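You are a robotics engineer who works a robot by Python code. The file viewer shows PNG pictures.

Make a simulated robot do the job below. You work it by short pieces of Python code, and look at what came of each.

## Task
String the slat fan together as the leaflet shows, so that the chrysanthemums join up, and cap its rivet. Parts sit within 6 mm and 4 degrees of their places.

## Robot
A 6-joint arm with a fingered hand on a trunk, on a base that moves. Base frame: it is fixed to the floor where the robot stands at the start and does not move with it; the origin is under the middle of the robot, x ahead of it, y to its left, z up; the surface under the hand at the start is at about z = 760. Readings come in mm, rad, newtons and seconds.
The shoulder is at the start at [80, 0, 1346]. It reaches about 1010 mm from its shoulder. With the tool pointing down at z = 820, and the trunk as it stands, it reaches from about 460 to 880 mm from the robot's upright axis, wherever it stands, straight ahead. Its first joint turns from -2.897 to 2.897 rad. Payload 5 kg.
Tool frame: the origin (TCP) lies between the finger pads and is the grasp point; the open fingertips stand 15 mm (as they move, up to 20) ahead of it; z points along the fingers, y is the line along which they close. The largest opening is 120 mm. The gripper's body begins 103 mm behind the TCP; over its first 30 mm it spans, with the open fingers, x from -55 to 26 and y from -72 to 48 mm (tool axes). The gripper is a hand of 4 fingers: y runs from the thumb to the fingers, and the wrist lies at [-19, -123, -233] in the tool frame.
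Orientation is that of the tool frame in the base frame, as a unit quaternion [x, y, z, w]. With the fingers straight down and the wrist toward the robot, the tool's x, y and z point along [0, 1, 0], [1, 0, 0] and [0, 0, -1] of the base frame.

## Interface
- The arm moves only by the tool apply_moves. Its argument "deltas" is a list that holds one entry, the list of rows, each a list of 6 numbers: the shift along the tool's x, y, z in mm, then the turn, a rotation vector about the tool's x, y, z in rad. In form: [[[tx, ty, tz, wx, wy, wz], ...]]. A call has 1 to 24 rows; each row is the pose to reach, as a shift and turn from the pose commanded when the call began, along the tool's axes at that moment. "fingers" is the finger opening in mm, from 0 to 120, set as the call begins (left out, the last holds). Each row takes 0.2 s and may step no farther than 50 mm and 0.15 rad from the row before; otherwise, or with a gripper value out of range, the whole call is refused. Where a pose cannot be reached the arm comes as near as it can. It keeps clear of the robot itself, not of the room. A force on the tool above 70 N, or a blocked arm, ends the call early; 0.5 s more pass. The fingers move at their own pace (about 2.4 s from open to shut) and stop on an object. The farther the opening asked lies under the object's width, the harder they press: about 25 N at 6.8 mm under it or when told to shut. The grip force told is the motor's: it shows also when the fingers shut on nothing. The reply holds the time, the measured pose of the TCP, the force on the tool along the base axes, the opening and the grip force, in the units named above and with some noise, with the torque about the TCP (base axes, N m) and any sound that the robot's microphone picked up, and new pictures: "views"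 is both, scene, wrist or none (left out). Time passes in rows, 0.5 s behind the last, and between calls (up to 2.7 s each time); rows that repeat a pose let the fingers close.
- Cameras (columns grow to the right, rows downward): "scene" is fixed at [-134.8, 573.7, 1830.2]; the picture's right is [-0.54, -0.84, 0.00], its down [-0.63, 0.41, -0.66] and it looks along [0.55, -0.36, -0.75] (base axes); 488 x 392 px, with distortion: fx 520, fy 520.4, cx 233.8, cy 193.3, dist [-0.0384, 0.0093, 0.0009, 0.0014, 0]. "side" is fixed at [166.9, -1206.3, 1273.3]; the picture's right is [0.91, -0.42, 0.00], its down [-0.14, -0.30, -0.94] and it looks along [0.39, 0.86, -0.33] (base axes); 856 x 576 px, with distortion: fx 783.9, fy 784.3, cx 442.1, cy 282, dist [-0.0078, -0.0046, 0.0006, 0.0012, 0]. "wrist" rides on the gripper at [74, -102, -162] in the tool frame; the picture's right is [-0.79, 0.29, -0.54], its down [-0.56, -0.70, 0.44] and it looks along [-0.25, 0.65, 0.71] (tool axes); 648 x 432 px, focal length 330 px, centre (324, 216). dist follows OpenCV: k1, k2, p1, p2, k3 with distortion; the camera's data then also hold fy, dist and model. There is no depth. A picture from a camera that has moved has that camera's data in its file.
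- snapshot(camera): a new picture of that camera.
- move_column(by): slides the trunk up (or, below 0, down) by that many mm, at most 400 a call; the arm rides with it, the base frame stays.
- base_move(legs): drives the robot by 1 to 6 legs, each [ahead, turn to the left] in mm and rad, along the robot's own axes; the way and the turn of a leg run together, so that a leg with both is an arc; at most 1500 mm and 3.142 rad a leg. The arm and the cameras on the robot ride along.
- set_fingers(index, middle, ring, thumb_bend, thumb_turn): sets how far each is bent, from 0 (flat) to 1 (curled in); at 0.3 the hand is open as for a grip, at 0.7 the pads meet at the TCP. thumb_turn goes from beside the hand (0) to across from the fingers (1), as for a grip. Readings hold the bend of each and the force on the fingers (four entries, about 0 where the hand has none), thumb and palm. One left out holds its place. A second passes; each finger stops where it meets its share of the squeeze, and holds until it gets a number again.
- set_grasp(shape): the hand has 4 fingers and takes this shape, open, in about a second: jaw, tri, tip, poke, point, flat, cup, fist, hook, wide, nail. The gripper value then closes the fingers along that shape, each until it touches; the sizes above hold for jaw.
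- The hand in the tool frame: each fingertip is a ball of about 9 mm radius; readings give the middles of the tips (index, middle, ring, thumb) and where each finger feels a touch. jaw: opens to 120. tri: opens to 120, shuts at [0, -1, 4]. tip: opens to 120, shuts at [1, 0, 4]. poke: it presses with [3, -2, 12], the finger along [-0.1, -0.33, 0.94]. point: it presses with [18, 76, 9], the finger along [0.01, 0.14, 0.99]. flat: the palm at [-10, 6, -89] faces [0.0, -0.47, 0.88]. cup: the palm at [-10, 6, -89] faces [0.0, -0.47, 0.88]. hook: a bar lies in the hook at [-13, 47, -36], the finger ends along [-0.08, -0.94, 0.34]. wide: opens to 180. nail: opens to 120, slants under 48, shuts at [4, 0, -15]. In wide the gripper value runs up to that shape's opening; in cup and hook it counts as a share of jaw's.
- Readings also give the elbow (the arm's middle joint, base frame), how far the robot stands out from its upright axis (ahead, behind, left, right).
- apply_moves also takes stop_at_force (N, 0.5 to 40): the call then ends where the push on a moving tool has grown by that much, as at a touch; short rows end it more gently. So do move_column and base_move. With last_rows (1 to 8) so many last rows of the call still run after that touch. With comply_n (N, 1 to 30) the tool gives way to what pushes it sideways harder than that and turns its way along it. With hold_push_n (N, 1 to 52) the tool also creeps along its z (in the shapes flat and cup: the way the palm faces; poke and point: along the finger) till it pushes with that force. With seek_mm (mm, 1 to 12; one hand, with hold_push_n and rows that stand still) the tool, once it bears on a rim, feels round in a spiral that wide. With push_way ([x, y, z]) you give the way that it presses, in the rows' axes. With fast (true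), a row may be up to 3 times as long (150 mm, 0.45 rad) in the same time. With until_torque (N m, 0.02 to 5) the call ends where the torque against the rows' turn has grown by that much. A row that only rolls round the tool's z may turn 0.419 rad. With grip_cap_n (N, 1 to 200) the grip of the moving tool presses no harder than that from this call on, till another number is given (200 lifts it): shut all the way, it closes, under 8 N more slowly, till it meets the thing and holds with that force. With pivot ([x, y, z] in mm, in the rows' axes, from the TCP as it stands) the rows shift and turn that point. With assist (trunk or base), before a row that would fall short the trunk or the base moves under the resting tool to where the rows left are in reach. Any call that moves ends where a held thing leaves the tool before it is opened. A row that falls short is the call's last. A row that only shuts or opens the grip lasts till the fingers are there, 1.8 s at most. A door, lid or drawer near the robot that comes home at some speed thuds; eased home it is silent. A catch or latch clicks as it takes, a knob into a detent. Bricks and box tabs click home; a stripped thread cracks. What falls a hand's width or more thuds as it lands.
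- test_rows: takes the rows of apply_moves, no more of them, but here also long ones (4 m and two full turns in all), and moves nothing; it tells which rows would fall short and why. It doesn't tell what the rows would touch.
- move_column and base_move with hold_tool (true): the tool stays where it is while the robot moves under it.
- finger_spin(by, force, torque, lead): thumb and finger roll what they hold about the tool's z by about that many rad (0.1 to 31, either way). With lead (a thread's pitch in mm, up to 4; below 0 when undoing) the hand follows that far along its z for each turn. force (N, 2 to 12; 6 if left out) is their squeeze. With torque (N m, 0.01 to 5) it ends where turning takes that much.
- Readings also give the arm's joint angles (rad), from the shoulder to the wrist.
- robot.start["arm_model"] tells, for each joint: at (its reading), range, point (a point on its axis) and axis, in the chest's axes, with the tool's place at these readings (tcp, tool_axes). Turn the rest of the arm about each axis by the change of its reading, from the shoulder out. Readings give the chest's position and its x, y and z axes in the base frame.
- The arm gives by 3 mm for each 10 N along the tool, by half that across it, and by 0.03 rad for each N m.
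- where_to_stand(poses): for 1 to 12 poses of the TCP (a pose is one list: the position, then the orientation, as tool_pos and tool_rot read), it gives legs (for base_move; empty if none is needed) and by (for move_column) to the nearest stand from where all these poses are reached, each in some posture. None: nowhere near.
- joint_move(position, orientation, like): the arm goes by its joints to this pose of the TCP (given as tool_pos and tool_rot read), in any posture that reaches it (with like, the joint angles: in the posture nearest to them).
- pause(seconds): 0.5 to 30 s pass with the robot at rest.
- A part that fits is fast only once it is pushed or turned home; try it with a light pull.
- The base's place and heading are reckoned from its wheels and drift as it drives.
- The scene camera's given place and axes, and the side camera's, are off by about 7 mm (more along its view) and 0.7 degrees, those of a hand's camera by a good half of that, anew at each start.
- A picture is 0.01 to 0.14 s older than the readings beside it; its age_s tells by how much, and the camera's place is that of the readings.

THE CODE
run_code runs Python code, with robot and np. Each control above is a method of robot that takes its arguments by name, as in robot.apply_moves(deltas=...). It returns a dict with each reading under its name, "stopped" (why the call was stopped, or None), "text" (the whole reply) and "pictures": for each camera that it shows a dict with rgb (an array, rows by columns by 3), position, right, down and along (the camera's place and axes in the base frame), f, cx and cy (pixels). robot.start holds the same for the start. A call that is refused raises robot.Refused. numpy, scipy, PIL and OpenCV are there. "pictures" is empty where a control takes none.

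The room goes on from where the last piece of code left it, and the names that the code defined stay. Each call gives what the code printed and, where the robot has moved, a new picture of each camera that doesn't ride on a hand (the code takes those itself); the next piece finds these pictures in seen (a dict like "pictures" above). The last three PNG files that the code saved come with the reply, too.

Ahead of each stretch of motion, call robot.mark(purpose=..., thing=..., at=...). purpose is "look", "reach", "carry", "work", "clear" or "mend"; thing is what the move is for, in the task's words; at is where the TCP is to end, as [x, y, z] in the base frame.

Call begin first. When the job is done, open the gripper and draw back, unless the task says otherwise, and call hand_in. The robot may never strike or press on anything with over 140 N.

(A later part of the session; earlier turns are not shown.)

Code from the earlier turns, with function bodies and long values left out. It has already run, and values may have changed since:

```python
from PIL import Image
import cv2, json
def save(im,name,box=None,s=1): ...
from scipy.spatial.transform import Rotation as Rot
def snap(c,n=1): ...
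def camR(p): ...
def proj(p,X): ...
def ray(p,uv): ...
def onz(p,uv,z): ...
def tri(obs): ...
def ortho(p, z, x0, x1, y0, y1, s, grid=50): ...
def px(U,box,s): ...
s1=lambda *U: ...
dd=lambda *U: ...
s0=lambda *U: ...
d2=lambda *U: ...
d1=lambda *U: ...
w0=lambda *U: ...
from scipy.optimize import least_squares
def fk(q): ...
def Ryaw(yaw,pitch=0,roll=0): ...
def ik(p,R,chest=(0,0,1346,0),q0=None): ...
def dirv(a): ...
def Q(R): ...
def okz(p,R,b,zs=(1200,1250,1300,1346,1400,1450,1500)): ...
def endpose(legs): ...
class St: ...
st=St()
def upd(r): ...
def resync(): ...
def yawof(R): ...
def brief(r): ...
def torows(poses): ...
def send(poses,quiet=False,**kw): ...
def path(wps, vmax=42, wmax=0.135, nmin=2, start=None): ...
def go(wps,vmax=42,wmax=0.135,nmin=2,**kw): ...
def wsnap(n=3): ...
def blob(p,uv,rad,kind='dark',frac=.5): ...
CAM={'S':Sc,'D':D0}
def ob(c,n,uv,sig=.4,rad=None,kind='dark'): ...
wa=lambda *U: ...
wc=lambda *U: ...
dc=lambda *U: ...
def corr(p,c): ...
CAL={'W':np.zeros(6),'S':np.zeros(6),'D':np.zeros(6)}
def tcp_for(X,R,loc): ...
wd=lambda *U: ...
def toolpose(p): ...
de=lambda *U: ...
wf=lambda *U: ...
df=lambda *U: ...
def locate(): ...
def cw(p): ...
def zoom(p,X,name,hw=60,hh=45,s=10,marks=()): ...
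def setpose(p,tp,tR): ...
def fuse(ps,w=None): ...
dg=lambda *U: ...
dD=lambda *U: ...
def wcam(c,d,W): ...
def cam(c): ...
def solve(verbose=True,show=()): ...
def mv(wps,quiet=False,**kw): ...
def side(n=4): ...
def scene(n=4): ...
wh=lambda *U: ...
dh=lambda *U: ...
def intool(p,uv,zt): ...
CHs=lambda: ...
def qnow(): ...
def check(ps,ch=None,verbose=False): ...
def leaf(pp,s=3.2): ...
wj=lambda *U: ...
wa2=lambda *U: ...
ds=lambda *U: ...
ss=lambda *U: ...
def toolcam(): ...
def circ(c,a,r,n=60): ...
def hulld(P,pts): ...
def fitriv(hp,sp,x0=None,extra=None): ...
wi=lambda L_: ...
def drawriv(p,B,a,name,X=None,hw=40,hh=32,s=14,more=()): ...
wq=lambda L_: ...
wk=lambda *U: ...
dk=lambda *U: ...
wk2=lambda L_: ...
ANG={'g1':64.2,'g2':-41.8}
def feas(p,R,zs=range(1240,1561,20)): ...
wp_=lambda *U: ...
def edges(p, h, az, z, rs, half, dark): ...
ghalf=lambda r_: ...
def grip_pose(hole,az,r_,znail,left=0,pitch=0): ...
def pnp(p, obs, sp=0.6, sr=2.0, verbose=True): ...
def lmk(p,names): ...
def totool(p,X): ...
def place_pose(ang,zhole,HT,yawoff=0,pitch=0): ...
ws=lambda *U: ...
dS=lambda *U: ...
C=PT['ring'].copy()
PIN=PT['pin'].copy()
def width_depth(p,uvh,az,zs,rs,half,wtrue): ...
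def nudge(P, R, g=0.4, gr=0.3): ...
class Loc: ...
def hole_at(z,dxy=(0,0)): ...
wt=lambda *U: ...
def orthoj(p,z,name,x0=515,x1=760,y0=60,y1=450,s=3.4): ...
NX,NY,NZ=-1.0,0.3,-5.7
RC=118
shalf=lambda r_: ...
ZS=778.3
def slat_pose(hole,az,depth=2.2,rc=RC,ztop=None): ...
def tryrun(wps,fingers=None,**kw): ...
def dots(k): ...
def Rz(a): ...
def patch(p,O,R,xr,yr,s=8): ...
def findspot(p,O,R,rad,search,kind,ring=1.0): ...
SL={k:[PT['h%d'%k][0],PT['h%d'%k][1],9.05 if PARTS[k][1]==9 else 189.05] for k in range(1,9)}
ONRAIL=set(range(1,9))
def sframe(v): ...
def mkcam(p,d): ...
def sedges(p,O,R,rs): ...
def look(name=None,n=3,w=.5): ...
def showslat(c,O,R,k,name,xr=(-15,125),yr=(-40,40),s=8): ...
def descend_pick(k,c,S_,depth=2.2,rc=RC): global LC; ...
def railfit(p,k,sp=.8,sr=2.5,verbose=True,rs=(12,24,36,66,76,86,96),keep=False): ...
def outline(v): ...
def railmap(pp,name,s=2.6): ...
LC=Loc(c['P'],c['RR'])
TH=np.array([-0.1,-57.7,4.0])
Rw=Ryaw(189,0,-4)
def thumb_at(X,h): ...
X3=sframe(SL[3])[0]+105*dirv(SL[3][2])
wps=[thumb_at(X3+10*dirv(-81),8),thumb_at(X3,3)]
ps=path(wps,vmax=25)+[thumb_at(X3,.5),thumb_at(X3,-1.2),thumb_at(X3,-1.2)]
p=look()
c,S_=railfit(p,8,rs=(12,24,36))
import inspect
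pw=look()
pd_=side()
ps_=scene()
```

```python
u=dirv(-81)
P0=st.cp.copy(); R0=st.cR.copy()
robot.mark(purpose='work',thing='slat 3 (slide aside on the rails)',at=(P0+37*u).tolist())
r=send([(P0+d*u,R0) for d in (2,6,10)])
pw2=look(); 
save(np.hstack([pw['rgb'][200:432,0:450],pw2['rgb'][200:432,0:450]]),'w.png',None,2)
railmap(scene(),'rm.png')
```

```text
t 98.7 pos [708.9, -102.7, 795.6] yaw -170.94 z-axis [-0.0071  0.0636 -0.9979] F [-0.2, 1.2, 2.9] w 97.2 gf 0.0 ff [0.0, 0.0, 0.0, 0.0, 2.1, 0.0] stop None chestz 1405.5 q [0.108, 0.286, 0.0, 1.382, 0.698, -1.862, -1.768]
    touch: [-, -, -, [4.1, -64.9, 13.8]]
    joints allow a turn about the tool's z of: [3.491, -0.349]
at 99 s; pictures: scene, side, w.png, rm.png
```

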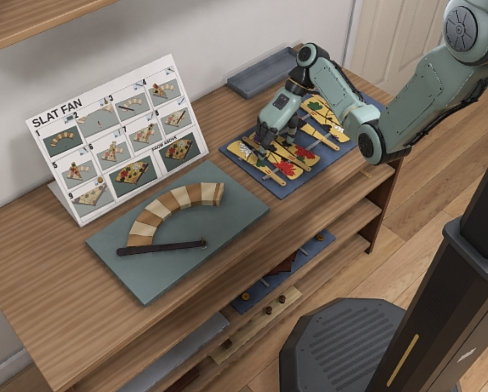

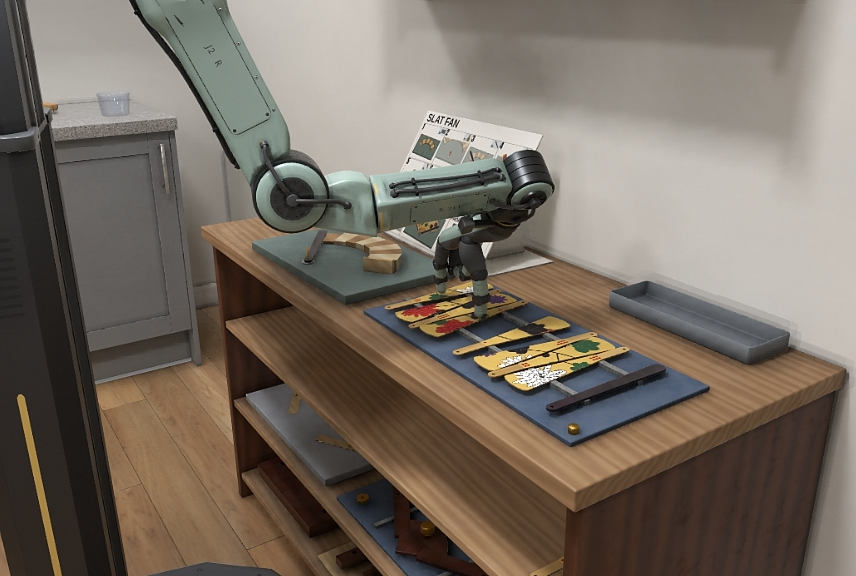

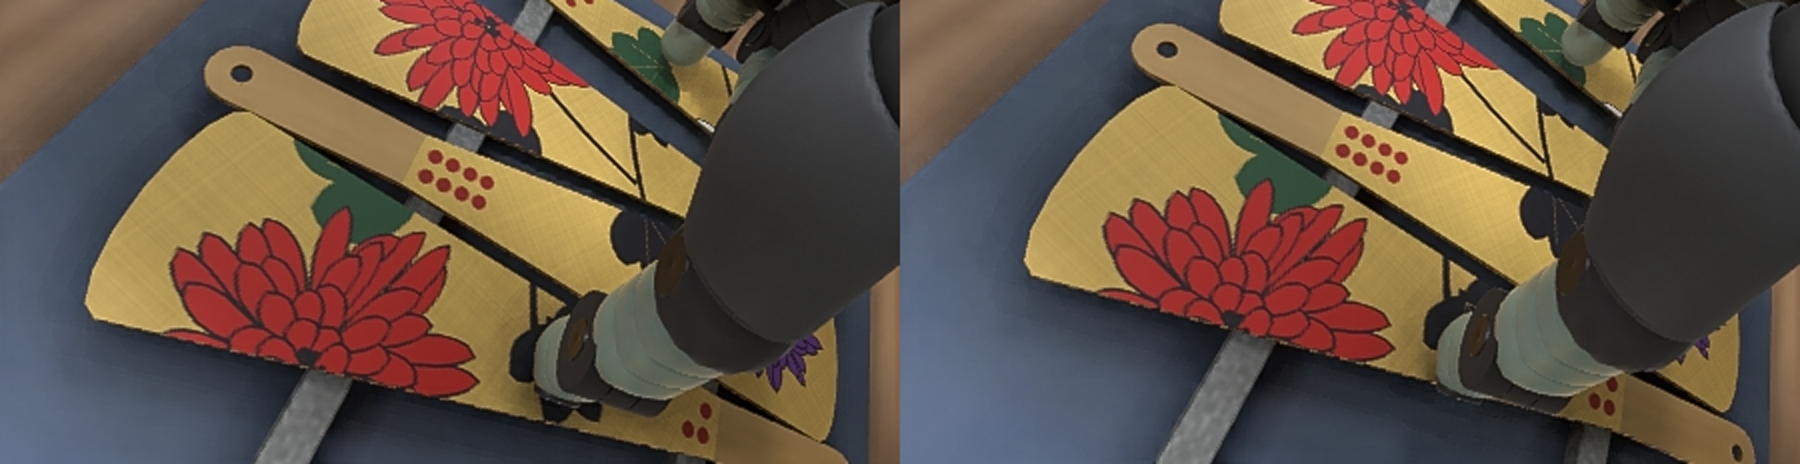

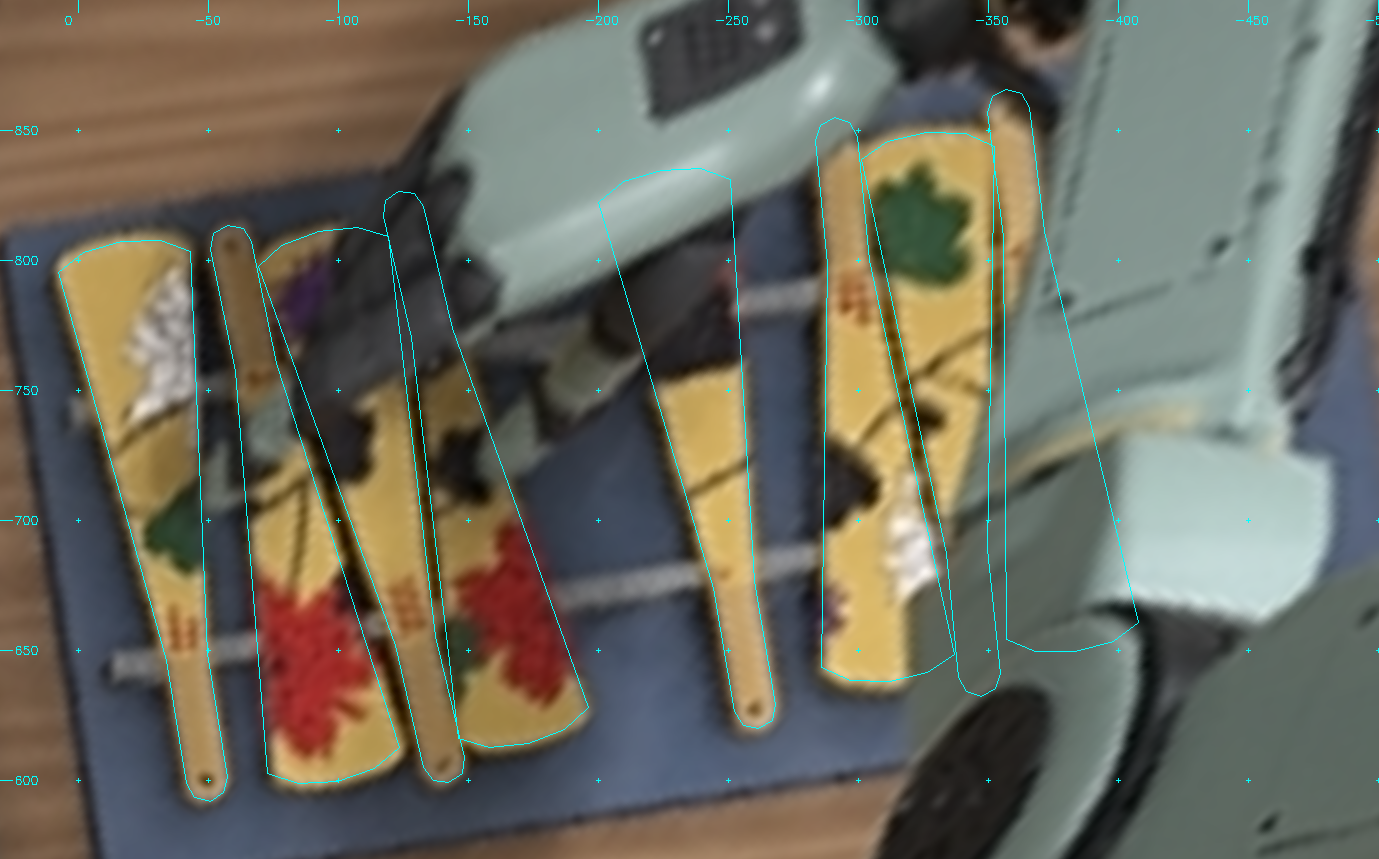

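```python
def slat_pose(hole,az,depth=3.2,rc=RC,ztop=None,roll=-2.5):
    R=Ryaw(az+180,0,roll); X=np.array(hole,float)+rc*dirv(az); X[2]=(ZS if ztop is None else ztop)-depth
    return X-R@np.array([NX,NY,-6.2]),R
c,S_=railfit(pw2 if False else look('k1'),1,rs=())
print({k:np.round(v,1).tolist() for k,v in S_.items()})
O,R=sframe(SL[1]); Pg,Rg=slat_pose(O,SL[1][2]); print(Pg, shalf(118), st.cp)
wps=[(st.cp+[0,-3,14],st.cR),(0.5*(st.cp+Pg)+[0,0,30],Rg),(Pg+[0,0,20],Rg),(Pg+[0,0,9],Rg)]
tryrun(wps,vmax=30)
for p_,R_ in path(wps,vmax=30): print(p_.round(1))
```

```text
railfit d [-0.09  0.51 -0.93  0.15 -1.26  0.88] sd [0.33 0.43 0.31] cost 6.1 obs {1: 0, 3: 3, 5: 6, 8: 9} edges 0 slat [ 627.88 -260.24    9.9 ] [0. 0. 0.] P-cmd [-0.2  1.4  0.8] [-0.18 -0.19  0.09]
{1: [627.9, -260.2, 9.9], 2: [805.8, -58.8, 191.2], 3: [817.4, -127.1, 192.6], 4: [640.4, -346.5, 5.6], 5: [600.3, -49.7, 9.1], 6: [858.0, -357.7, 187.0], 7: [846.9, -291.5, 185.6], 8: [606.7, -140.4, 13.3]}
[ 743.14150357 -240.15984487  768.89281521] 16.070999999999998 [ 708.98630424 -102.35320426  793.21579108]
max err 0.0 qmin [-0.15 -0.14  1.74 -0.05 -1.18 -0.35] qmax [ 0.22 -0.02  1.95  0.19 -1.1   0.08]
every row is in reach
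[ 709.  -103.8  803.8]
[ 712.6 -122.3  809.7]
[ 719.8 -148.1  810.8]
[ 726.8 -174.   811. ]
[ 733.2 -199.8  808.2]
[ 739.4 -225.   801.5]
[ 743.1 -240.2  788.6]
[ 743.1 -240.2  777.9]
at 99 s; pictures: scene, side
```

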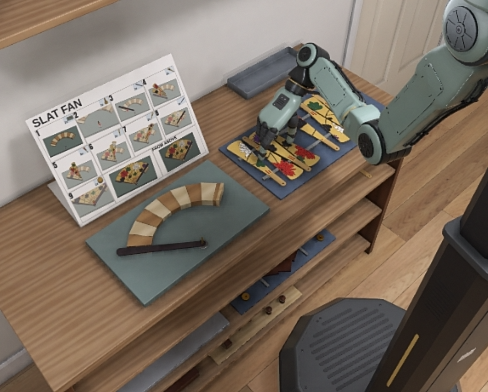

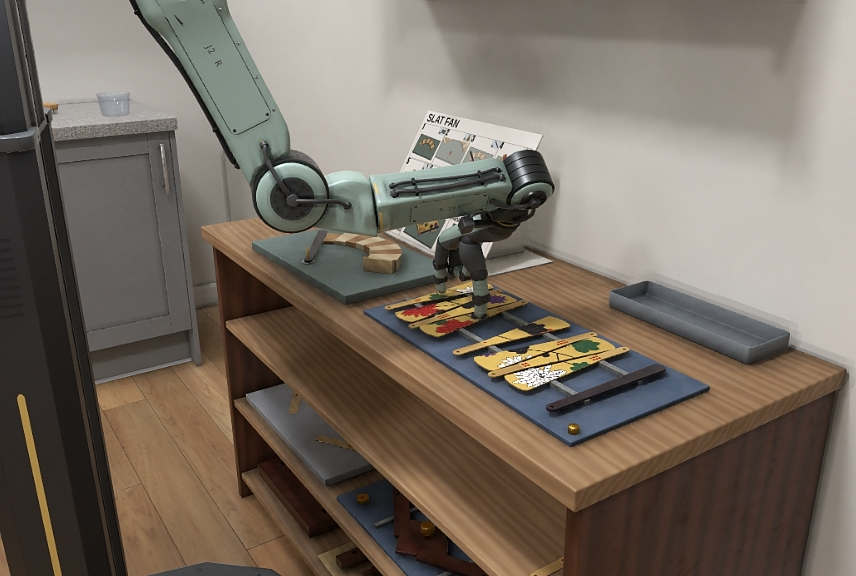

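```python
WOPEN=31
robot.mark(purpose='reach',thing='slat 1',at=Pg.tolist())
wps=[(st.cp+[0,-2,12],st.cR),(0.5*(st.cp+Pg)+[0,0,28],Rg),(Pg+[0,0,31],Rg)]
r=mv(wps,vmax=26,fingers=WOPEN)
print(r['fingertips'])
tips=np.array(r['fingertips'])
if max(tips[0,2],tips[3,2])<-12:
    r=mv([(Pg+[0,0,9],Rg)],vmax=12)
    p=look('s1b'); c,S_=railfit(p if False else CAM['s1b'],1)
    showslat(c,*sframe(S_[1]),1,'sl.png'); save(p['rgb'],'w.png',None,2)
    print(r['fingertips'])
```

```text
t 100.8 pos [742.8, -241.3, 802.5] yaw -170.13 z-axis [-0.0078  0.0435 -0.999 ] F [-1.0, -0.3, 0.8] w 32.9 gf 0.8 ff [0.0, 0.0, 0.1, 0.0, 0.0, 0.1] stop None chestz 1405.6 q [0.332, 0.492, 0.0, 1.086, 0.607, -1.932, -2.032]
    joints allow a turn about the tool's z of: [3.84, -0.349]
   cmd [ 743.1 -240.2  799.9] read-cmd [-0.3 -1.1  2.6]
[[4.1, 24.3, -15.0], [-12.4, -5.4, -55.9], [-32.3, -9.4, -65.1], [1.2, -27.1, -16.5]]
t 102.0 pos [743.8, -241.1, 779.5] yaw -170.13 z-axis [-0.0078  0.0435 -0.999 ] F [0.0, -0.4, -0.1] w 30.8 gf 0.1 ff [0.1, 0.1, 0.0, 0.1, 0.1, 0.1] stop None chestz 1405.6 q [0.33, 0.504, 0.0, 1.0, 0.593, -1.871, -2.073]
    joints allow a turn about the tool's z of: [4.014, -1.047]
   cmd [ 743.1 -240.2  777.9] read-cmd [ 0.7 -0.9  1.6]
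railfit d [-0.23  0.73 -1.61 -0.77 -1.22 -0.53] sd [0.36 0.48 0.38] cost 10.8 obs {1: 2, 4: 4, 7: 3, 8: 9} edges 9 slat [ 627.88 -260.24    9.89] [ 0.  0. -0.] P-cmd [0.2 0.6 0.1] [ 0.02 -0.06  0.01]
[[4.1, 24.3, -15.0], [-12.7, -4.6, -55.0], [-33.0, -8.6, -65.3], [2.7, -25.1, -16.4]]
at 102 s; pictures: scene, side, sl.png, w.png
```

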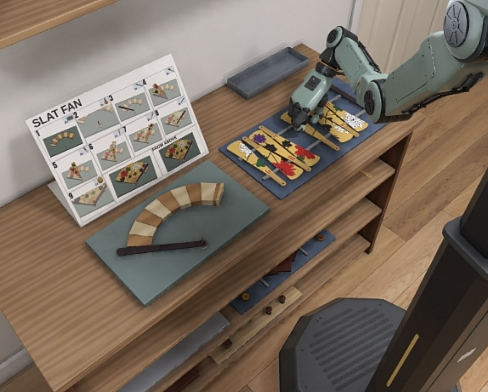

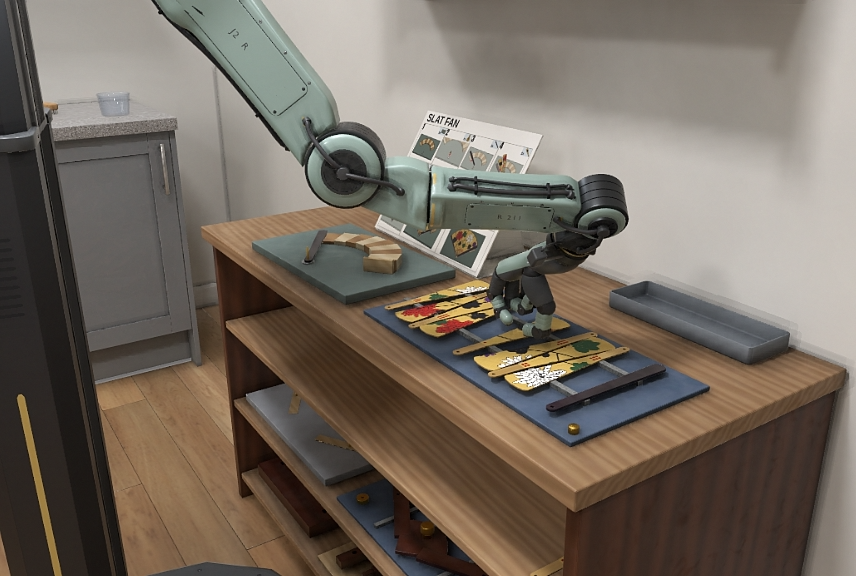

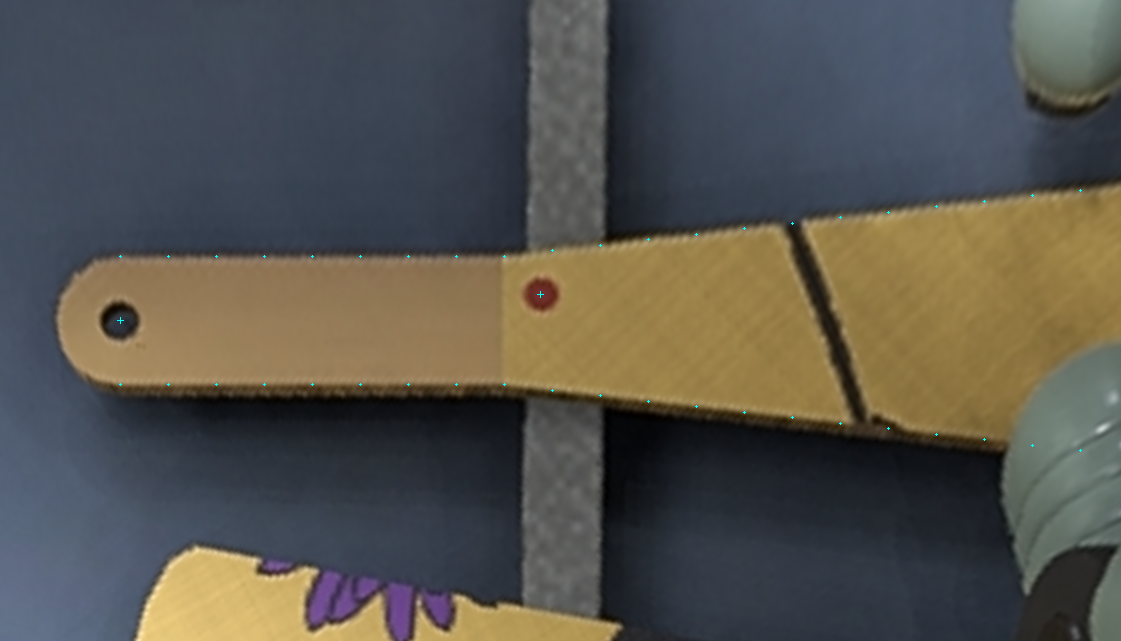

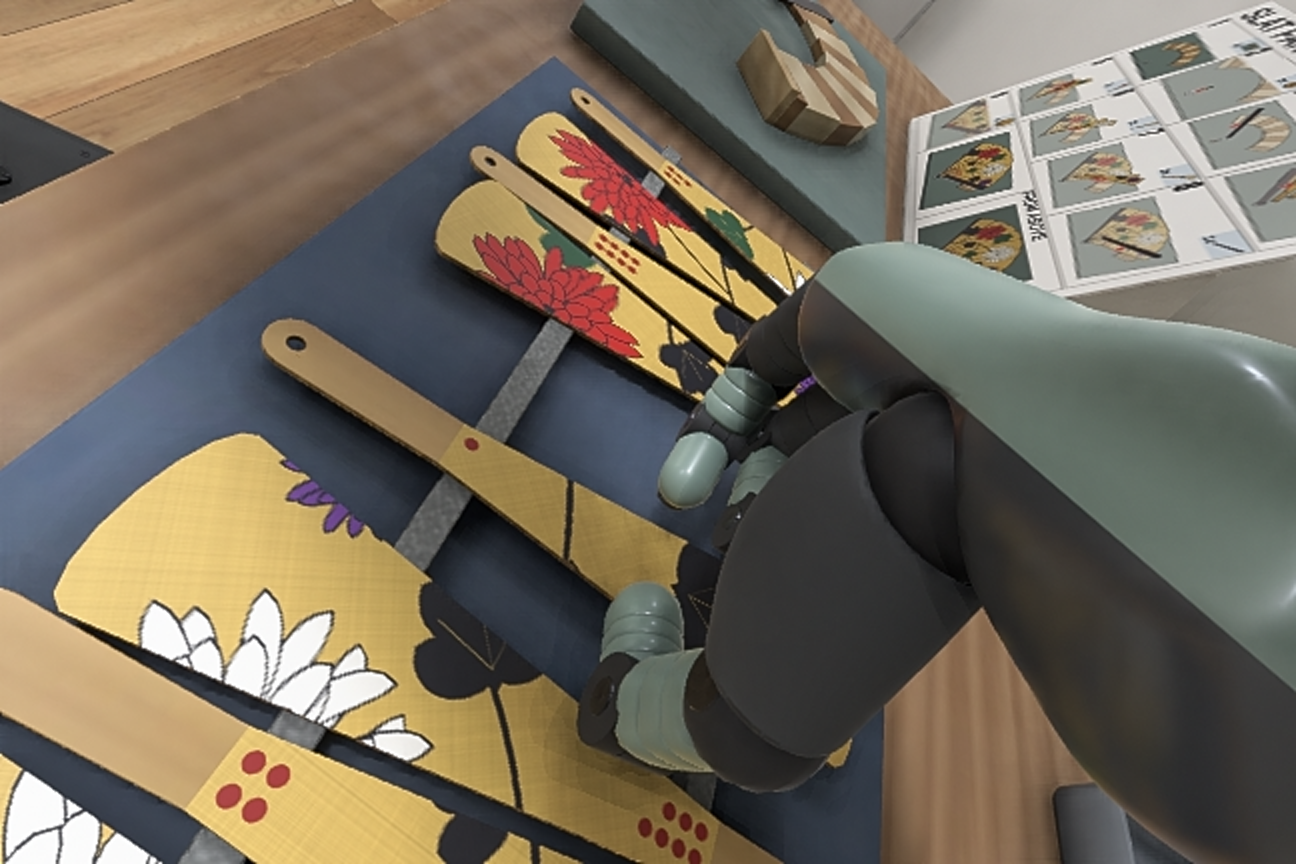

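```python
r=descend_pick(1,c,S_,depth=3.3)
print(r['fingertips'])
p=look('s1c'); c,S_=railfit(CAM['s1c'],1)
O,R=sframe(S_[1]); print('slat top at grip in tool', c['RR'].T@(O+118*R[:,0]-c['P']))
save(p['rgb'],'w.png',(230,190,420,360),6)
```

```text
t 103.3 pos [743.7, -240.7, 770.1] yaw -170.24 z-axis [-0.0077  0.0435 -0.999 ] F [0.2, -0.2, 0.0] w 30.8 gf 0.0 ff [0.0, 0.1, 0.0, 0.0, 0.0, 0.1] stop None chestz 1405.6 q [0.33, 0.51, 0.0, 0.963, 0.588, -1.843, -2.093]
    joints allow a turn about the tool's z of: [4.363, -1.047]
[[4.1, 24.3, -15.0], [-12.7, -4.6, -55.0], [-33.0, -8.6, -65.3], [2.7, -25.1, -16.4]]
railfit d [-0.17  0.08 -1.32 -0.68 -1.87  0.29] sd [0.36 0.46 0.34] cost 9.6 obs {1: 2, 4: 4, 7: 4, 8: 9} edges 9 slat [ 627.85 -260.08    9.87] [-0.03  0.17 -0.03] P-cmd [-0.1  0.6 -0.2] [ 0.05 -0.12 -0.02]
slat top at grip in tool [-1.05671629  0.18622227 -9.76129918]
at 103 s; pictures: scene, side, w.png
```

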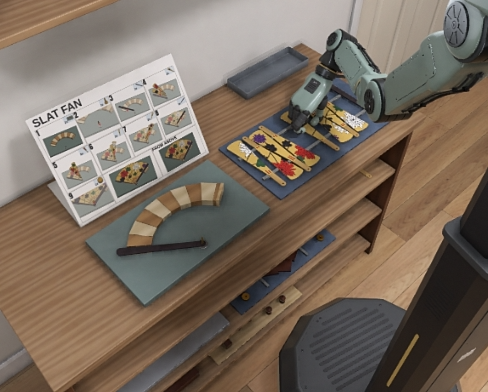

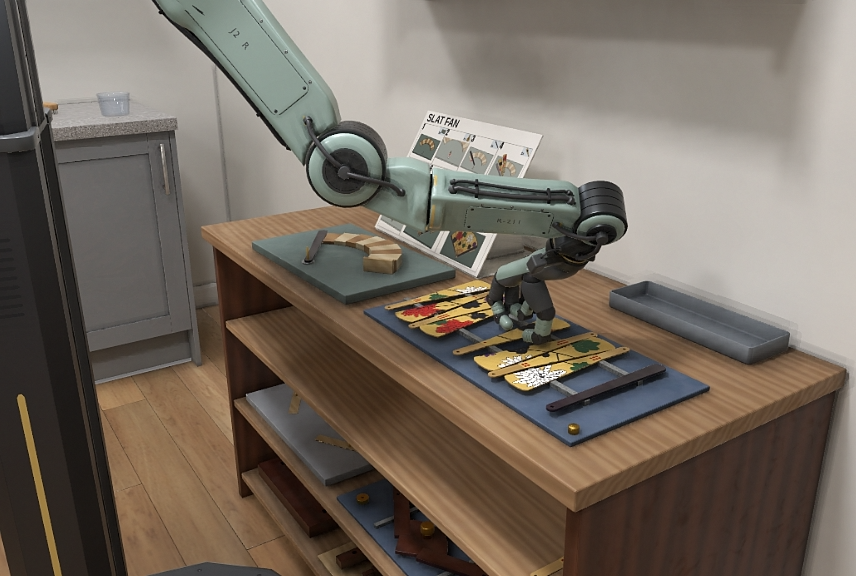

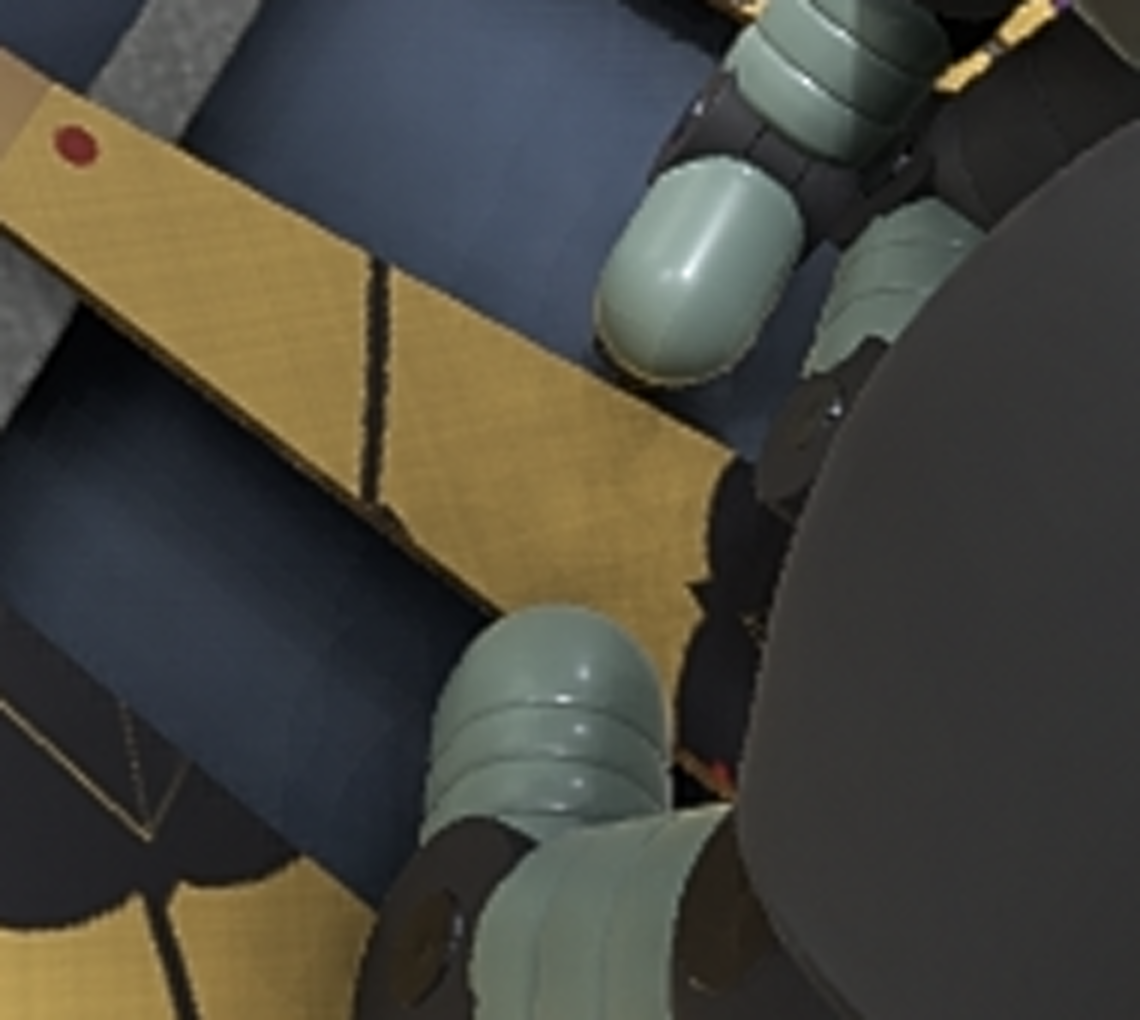

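```python
r=send([(st.cp,st.cR)],fingers=0,grip_cap_n=8)
print(r['fingertips'])
p=look('s1d'); c,S_=railfit(CAM['s1d'],1)
save(p['rgb'],'w.png',(230,190,420,360),6); showslat(c,*sframe(S_[1]),1,'sl.png')
```

```text
t 104.4 pos [743.6, -240.7, 770.1] yaw -170.13 z-axis [-0.0078  0.0435 -0.999 ] F [0.0, 0.6, -0.6] w 24.6 gf 7.9 ff [5.9, 0.1, 0.0, 0.1, 7.9, 0.0] stop None chestz 1405.6 q [0.33, 0.51, 0.0, 0.963, 0.588, -1.845, -2.093]
    mean force: [0.12, -0.17, 0.1]
    touch: [[-2.3, 15.1, -6.6], -, -, [2.0, -15.8, -8.4]]
    joints allow a turn about the tool's z of: [4.363, -1.047]
[[3.7, 20.9, -14.9], [-10.6, -4.2, -61.4], [-33.3, -8.4, -70.7], [3.0, -23.0, -17.0]]
railfit d [ 0.13  0.21 -1.32 -0.47 -3.32  2.25] sd [0.36 0.47 0.35] cost 15.6 obs {1: 2, 4: 4, 7: 4, 8: 9} edges 9 slat [ 627.76 -260.26    9.23] [-0.12 -0.02 -0.67] P-cmd [ 0.1  0.7 -0.2] [ 0.06 -0.2   0.14]
at 104 s; pictures: scene, side, w.png, sl.png
```

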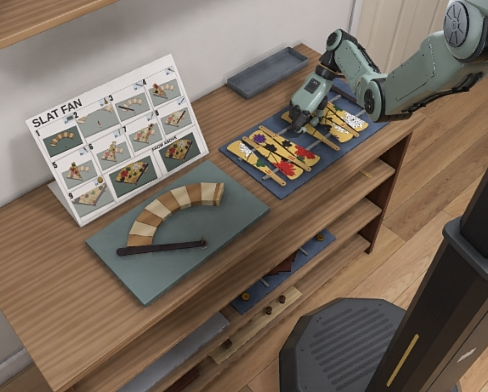

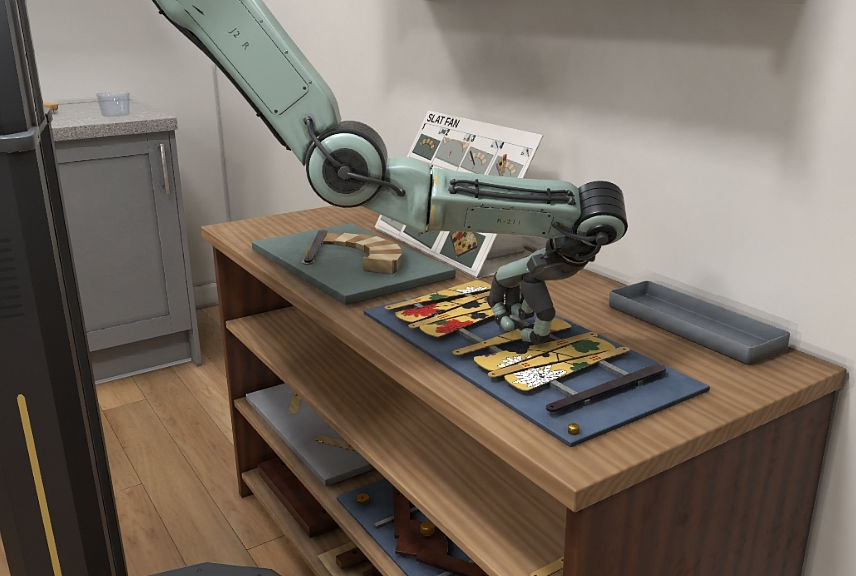

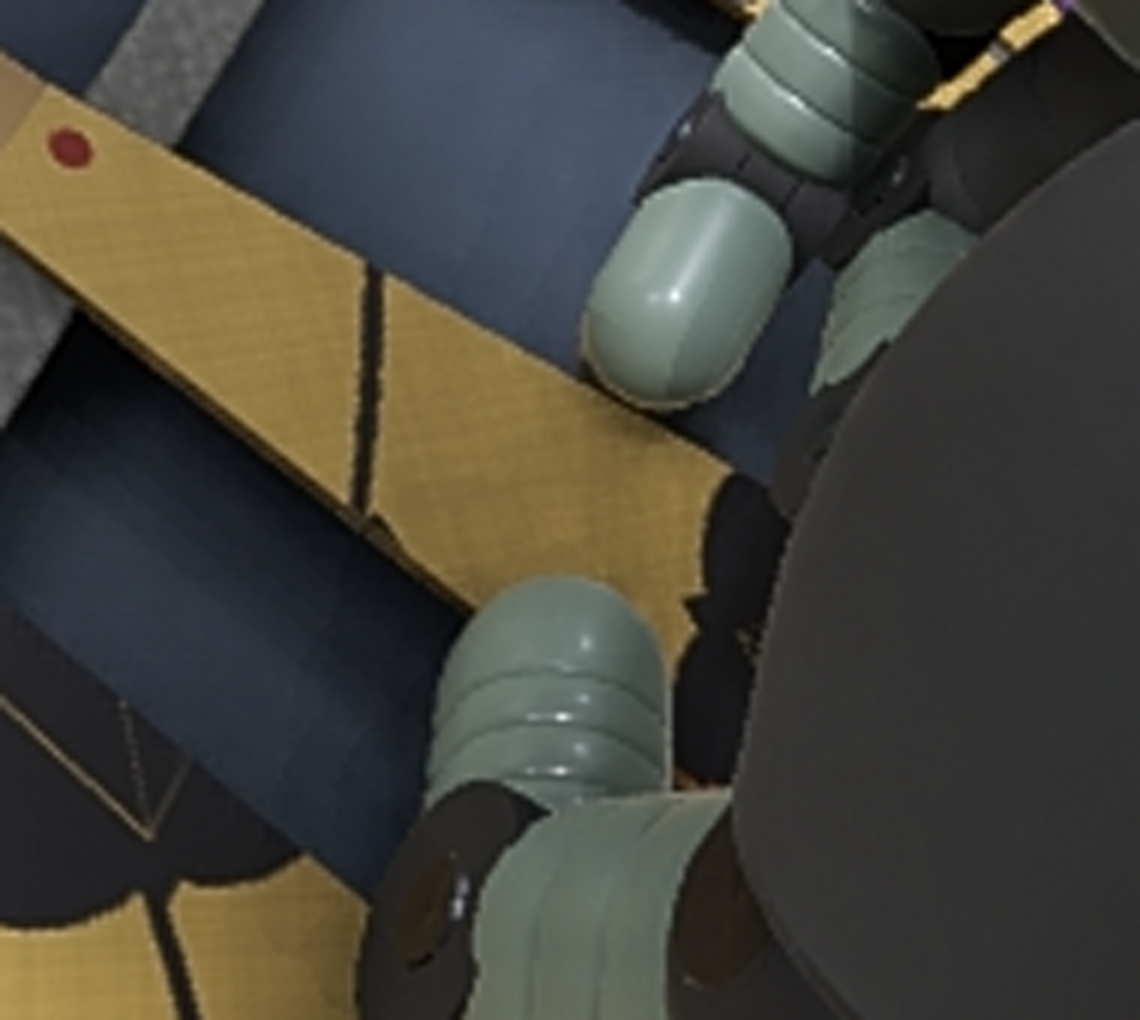

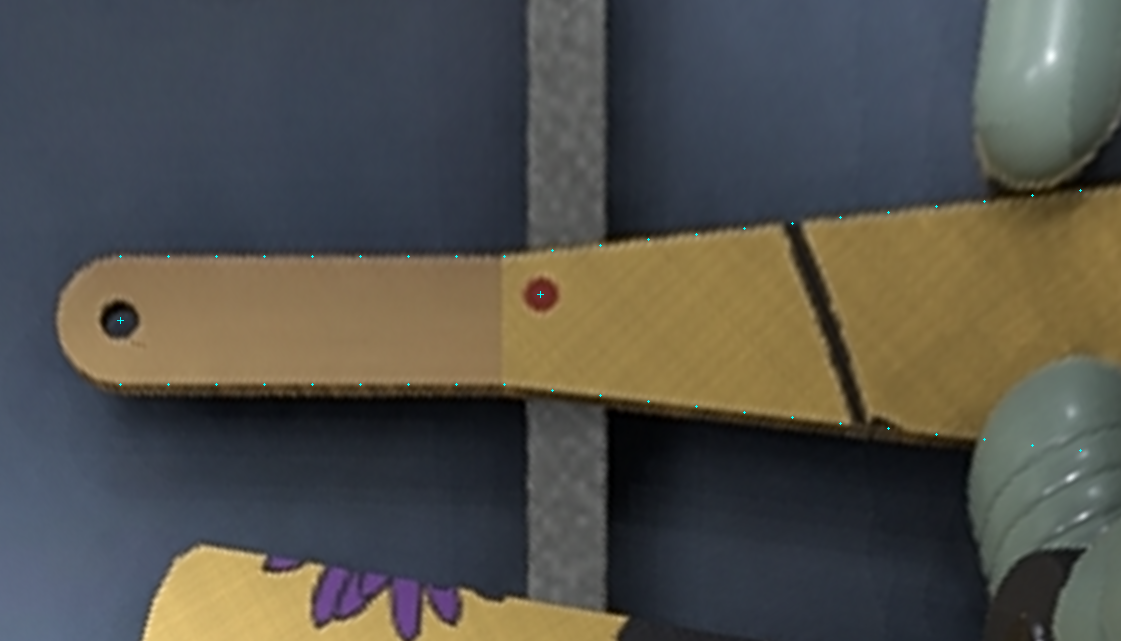

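```python
O,R=sframe(S_[1]); HT0=c['RR'].T@(O-c['P']); RT0=c['RR'].T@R; print('hole in tool',HT0, proj(c,O))
uv0=proj(c,O)
robot.mark(purpose='carry',thing='slat 1',at=place_pose(ANG[1] if isinstance(ANG,dict) and 1 in ANG else 56.8,789,HT0)[0].tolist())
P0=st.cp.copy(); R0=st.cR.copy()
r=send([(P0+[0,0,z],R0) for z in (2,7,15,23,28)])
print(r['fingertips'])
p=look('s1e'); save(p['rgb'],'w.png',None,2)
print(ANG)
```

```text
hole in tool [117.27768374   0.26356095 -10.11361918] [151.69466695 160.05575189]
t 105.7 pos [743.3, -243.1, 796.5] yaw -170.13 z-axis [-0.0076  0.0415 -0.9991] F [0.5, 0.1, -0.6] w 23.8 gf 8.2 ff [5.9, 0.1, 0.0, 0.0, 8.6, 0.1] stop None chestz 1405.6 q [0.332, 0.494, 0.0, 1.072, 0.604, -1.922, -2.039]
    touch: [[-1.1, 14.4, -7.4], -, -, [1.7, -16.0, -8.1]]
    joints allow a turn about the tool's z of: [3.84, -0.349]
[[4.5, 20.7, -14.2], [-10.8, -3.2, -70.1], [-32.9, -5.0, -76.7], [3.6, -21.9, -16.7]]
{'g1': 64.2, 'g2': -41.8, 1: 56.8, 2: 43.8, 3: 30.799999999999997, 4: 17.799999999999997, 5: 4.799999999999997, 6: -8.200000000000003, 7: -21.200000000000003, 8: -34.2}
at 106 s; pictures: scene, side, w.png
```

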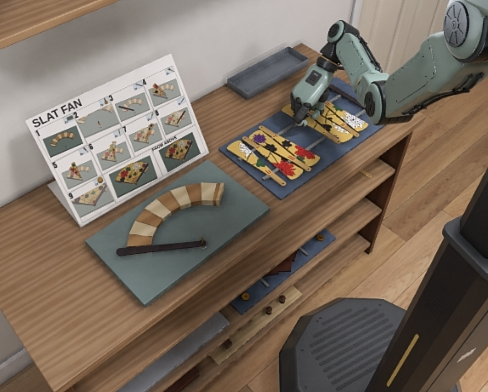

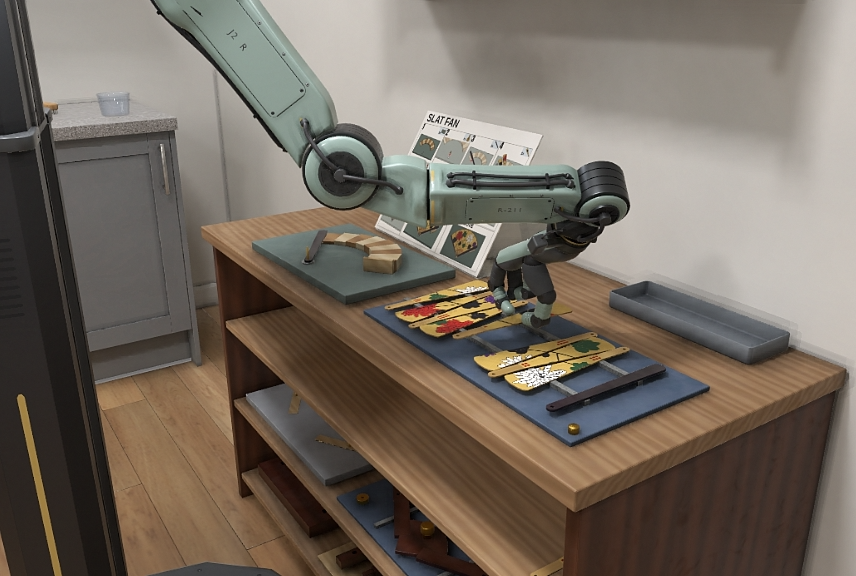

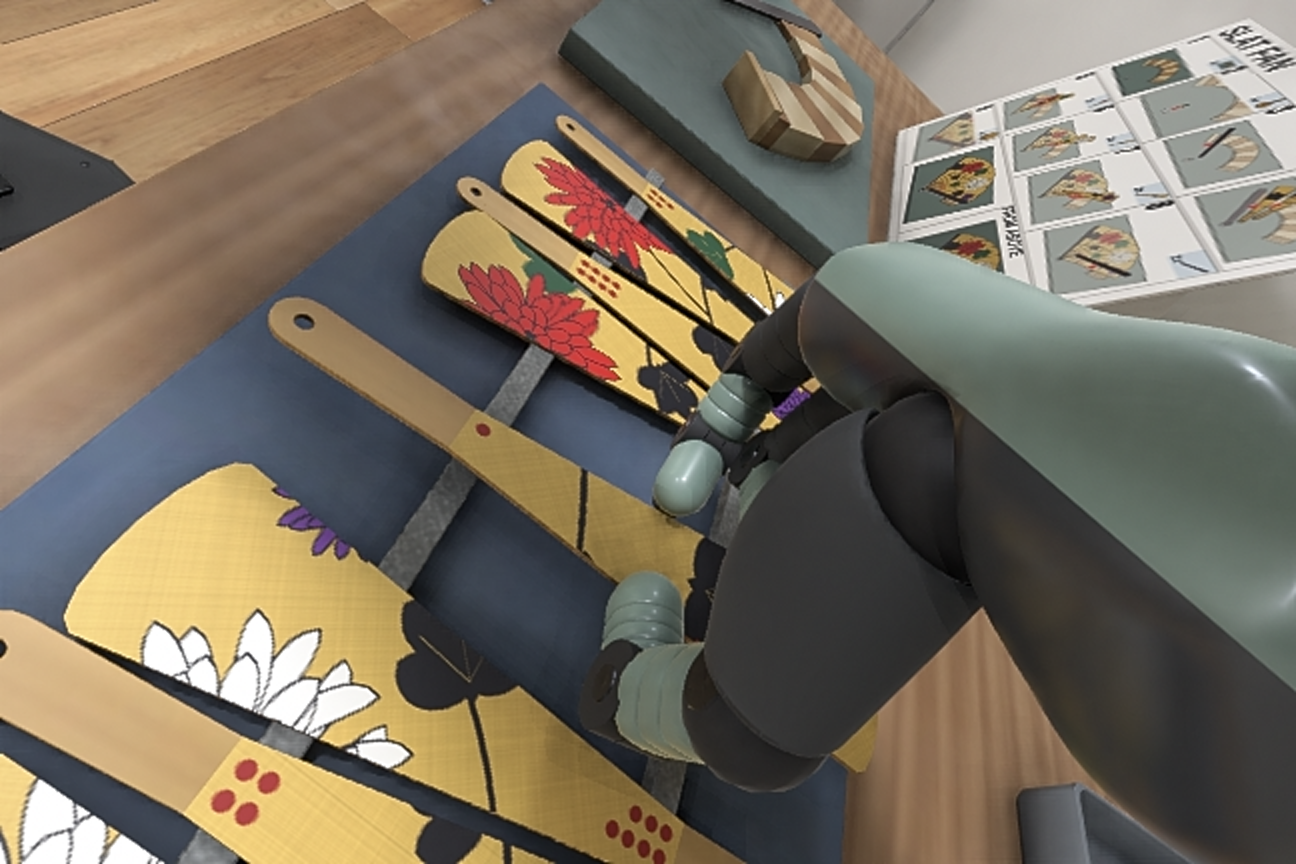

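```python
ONRAIL.discard(1)
def toolcam(p):
    # the calibrated wrist camera with the tool frame as world
    return corr(setpose(p,np.zeros(3),np.eye(3)),CAL['W'])
def heldfit(p,k,H0,R0,verbose=True,sp=(.8,.5,.4),sr=(1.5,1.0,1.5),rs=(12,24,36,66,76,86,96),rc=118):
    c=toolcam(p); G0=H0+R0@np.array([rc,0,0]); x=np.zeros(6)
    def fr(x):
        R=R0@cv2.Rodrigues(np.radians(x[3:6]))[0]; return G0+R0@x[:3]-R@np.array([rc,0,0]),R
    for it in range(4):
        O,R=fr(x); obs=[]
        f=findspot(c,O,R,2.3,6 if it==0 else 1.5,'dark',2)
        if f: obs.append((np.zeros(3),f[0],.2))
        for d in dots(k):
            if it>0 or k==1:
                f=findspot(c,O+R@d,R,2.0,2.2,'red',1.0)
                if f: obs.append((d,f[0],.12))
        E=sedges(c,O,R,rs) if it>1 else []
        def f(x):
            O,R=fr(x); res=[x[:3]/sp,x[3:]/sr]
            for d,uv,s in obs: res.append((proj(c,O+R@d)-uv)/s)
            for r_,sg,uv in E:
                v=ray(c,uv); v=v[1] if isinstance(v,tuple) else v
                t=((O-c['position'])@R[:,2])/(v@R[:,2]); q=R.T@(c['position']+t*v-O); res.append([(q[1]-sg*shalf(q[0]))/.3])
            return np.concatenate(res)
        s=least_squares(f,x,loss='soft_l1',f_scale=2); x=s.x
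    O,R=fr(x)
    if verbose: print('heldfit',x.round(2),'cost %.1f'%s.cost,'n',len(obs),len(E),'hole',O.round(2),'px',proj(c,O).round(2))
    return O,R,c
Ha,Ra,_=heldfit(CAM['s1d'],1,HT0,RT0); Hb,Rb,_=heldfit(CAM['s1e'],1,HT0,RT0)
def place(ang,zh,H,RT,dxy=(0,0),tilt=0):
    # tool pose that lays the held part level (hole end lower by tilt deg) at azimuth ang with its hole top over the pin
    Rw_=Rz(ang)@Rot.from_euler('y',-tilt,degrees=True).as_matrix(); R=Rw_@RT.T
    return np.r_[PIN[:2]+dxy,zh]-R@H,R
Ph,Rh=place(ANG[1]+.5,PIN[2]+16,Hb,RT0); print(Ph,yawof(Rh),Rh[:,2])
wps=[(np.array([722,-150,838.]),Ryaw(195,-4,-2.5)),(np.array([655,120,852.]),Ryaw(217,-3,-2.5)),(Ph+[6,-25,16],Rh),(Ph,Rh)]
tryrun(wps)
```

```text
heldfit [ 0.08 -0.3  -0.06  1.63  0.37  0.05] cost 1.9 n 2 9 hole [117.2   -0.12 -10.83] px [151.59 159.8 ]
heldfit [ 0.11 -0.61 -0.2   4.08  0.16 -0.1 ] cost 14.6 n 2 14 hole [117.17  -0.14 -10.27] px [151.44 160.48]
[601.24650765 336.92611296 819.86040488] -121.89780777015112 [-0.03573992  0.02587573 -0.99902608]
max err 0.0 qmin [-1.03 -0.16  1.57 -0.08 -1.24 -0.31] qmax [ 0.21  0.22  2.07  0.19 -1.14  0.13]
every row is in reach
at 106 s; pictures: scene, side
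```

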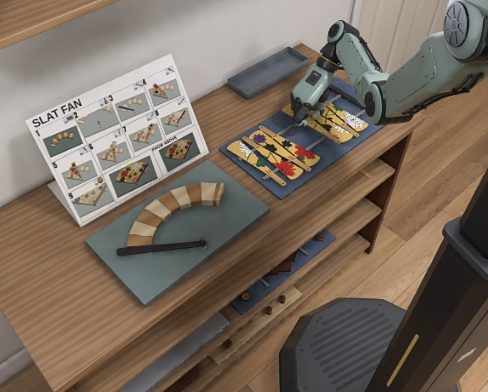

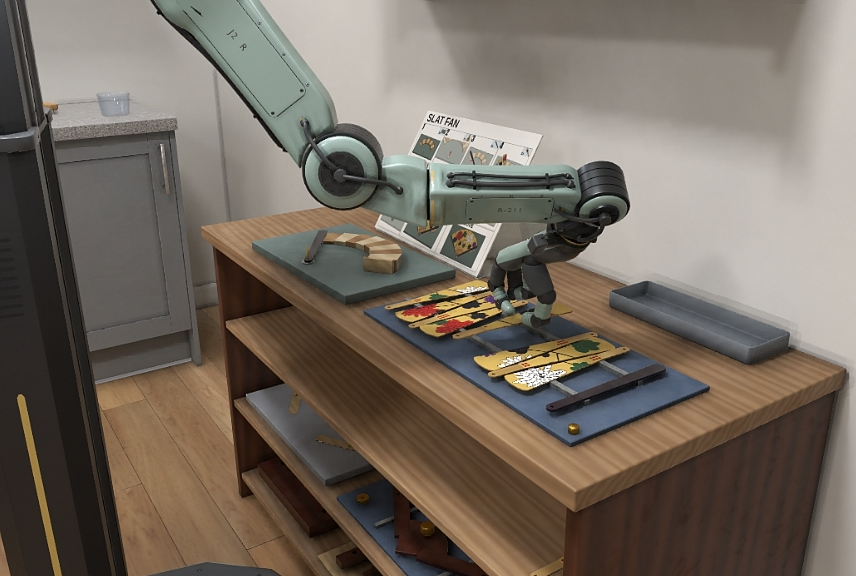

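```python
RT=RT0@Rot.from_euler('x',1.5,degrees=True).as_matrix(); HT=Hb.copy()
Ph,Rh=place(ANG[1]+.5,PIN[2]+16,HT,RT)
wps=[(np.array([722,-150,838.]),Ryaw(195,-4,-2.5)),(np.array([655,120,852.]),Ryaw(217,-3,-2)),(Ph+[6,-25,16],Rh),(Ph,Rh)]
r=mv(wps)
p=look('s1f'); Hc,Rc,_=heldfit(CAM['s1f'],1,HT0,RT0)
pd_=side(6)
Hw=p['P']+p['RR']@Hc; print('hole world',Hw,'PIN',PIN)
a=zoom(p,PIN,None,45,45,10,marks=[PIN,C,Hw]); b=zoom(pd_,PIN,None,25,25,18,marks=[PIN,C,Hw])
Image.fromarray(np.hstack([a,b])).save('z.png'); save(p['rgb'],'w.png',None,2)
```

```text
t 109.5 pos [600.4, 336.3, 819.3] yaw -121.59 z-axis [-0.0121  0.0093 -0.9999] F [0.8, 0.5, 0.1] w 23.4 gf 4.8 ff [4.0, 0.0, 0.1, 0.1, 9.8, 0.0] stop None chestz 1405.5 q [-0.833, 0.703, 0.0, 0.778, 0.637, -1.656, -1.831]
    touch: [[-0.9, 13.2, -8.4], -, -, [1.9, -16.9, -6.4]]
    joints allow a turn about the tool's z of: [3.84, -0.175]
   cmd [601.5 336.8 819.8] read-cmd [-1.1 -0.5 -0.5]
heldfit [ 0.75 -1.76 -0.38  5.65 -0.33  1.14] cost 19.7 n 2 12 hole [116.56  -3.87  -9.11] px [147.56 166.83]
hole world [542.96292035 235.58394507 828.47583247] PIN [539.82271223 237.11045879 813.7566323 ]
at 109 s; pictures: scene, side, z.png, w.png
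```

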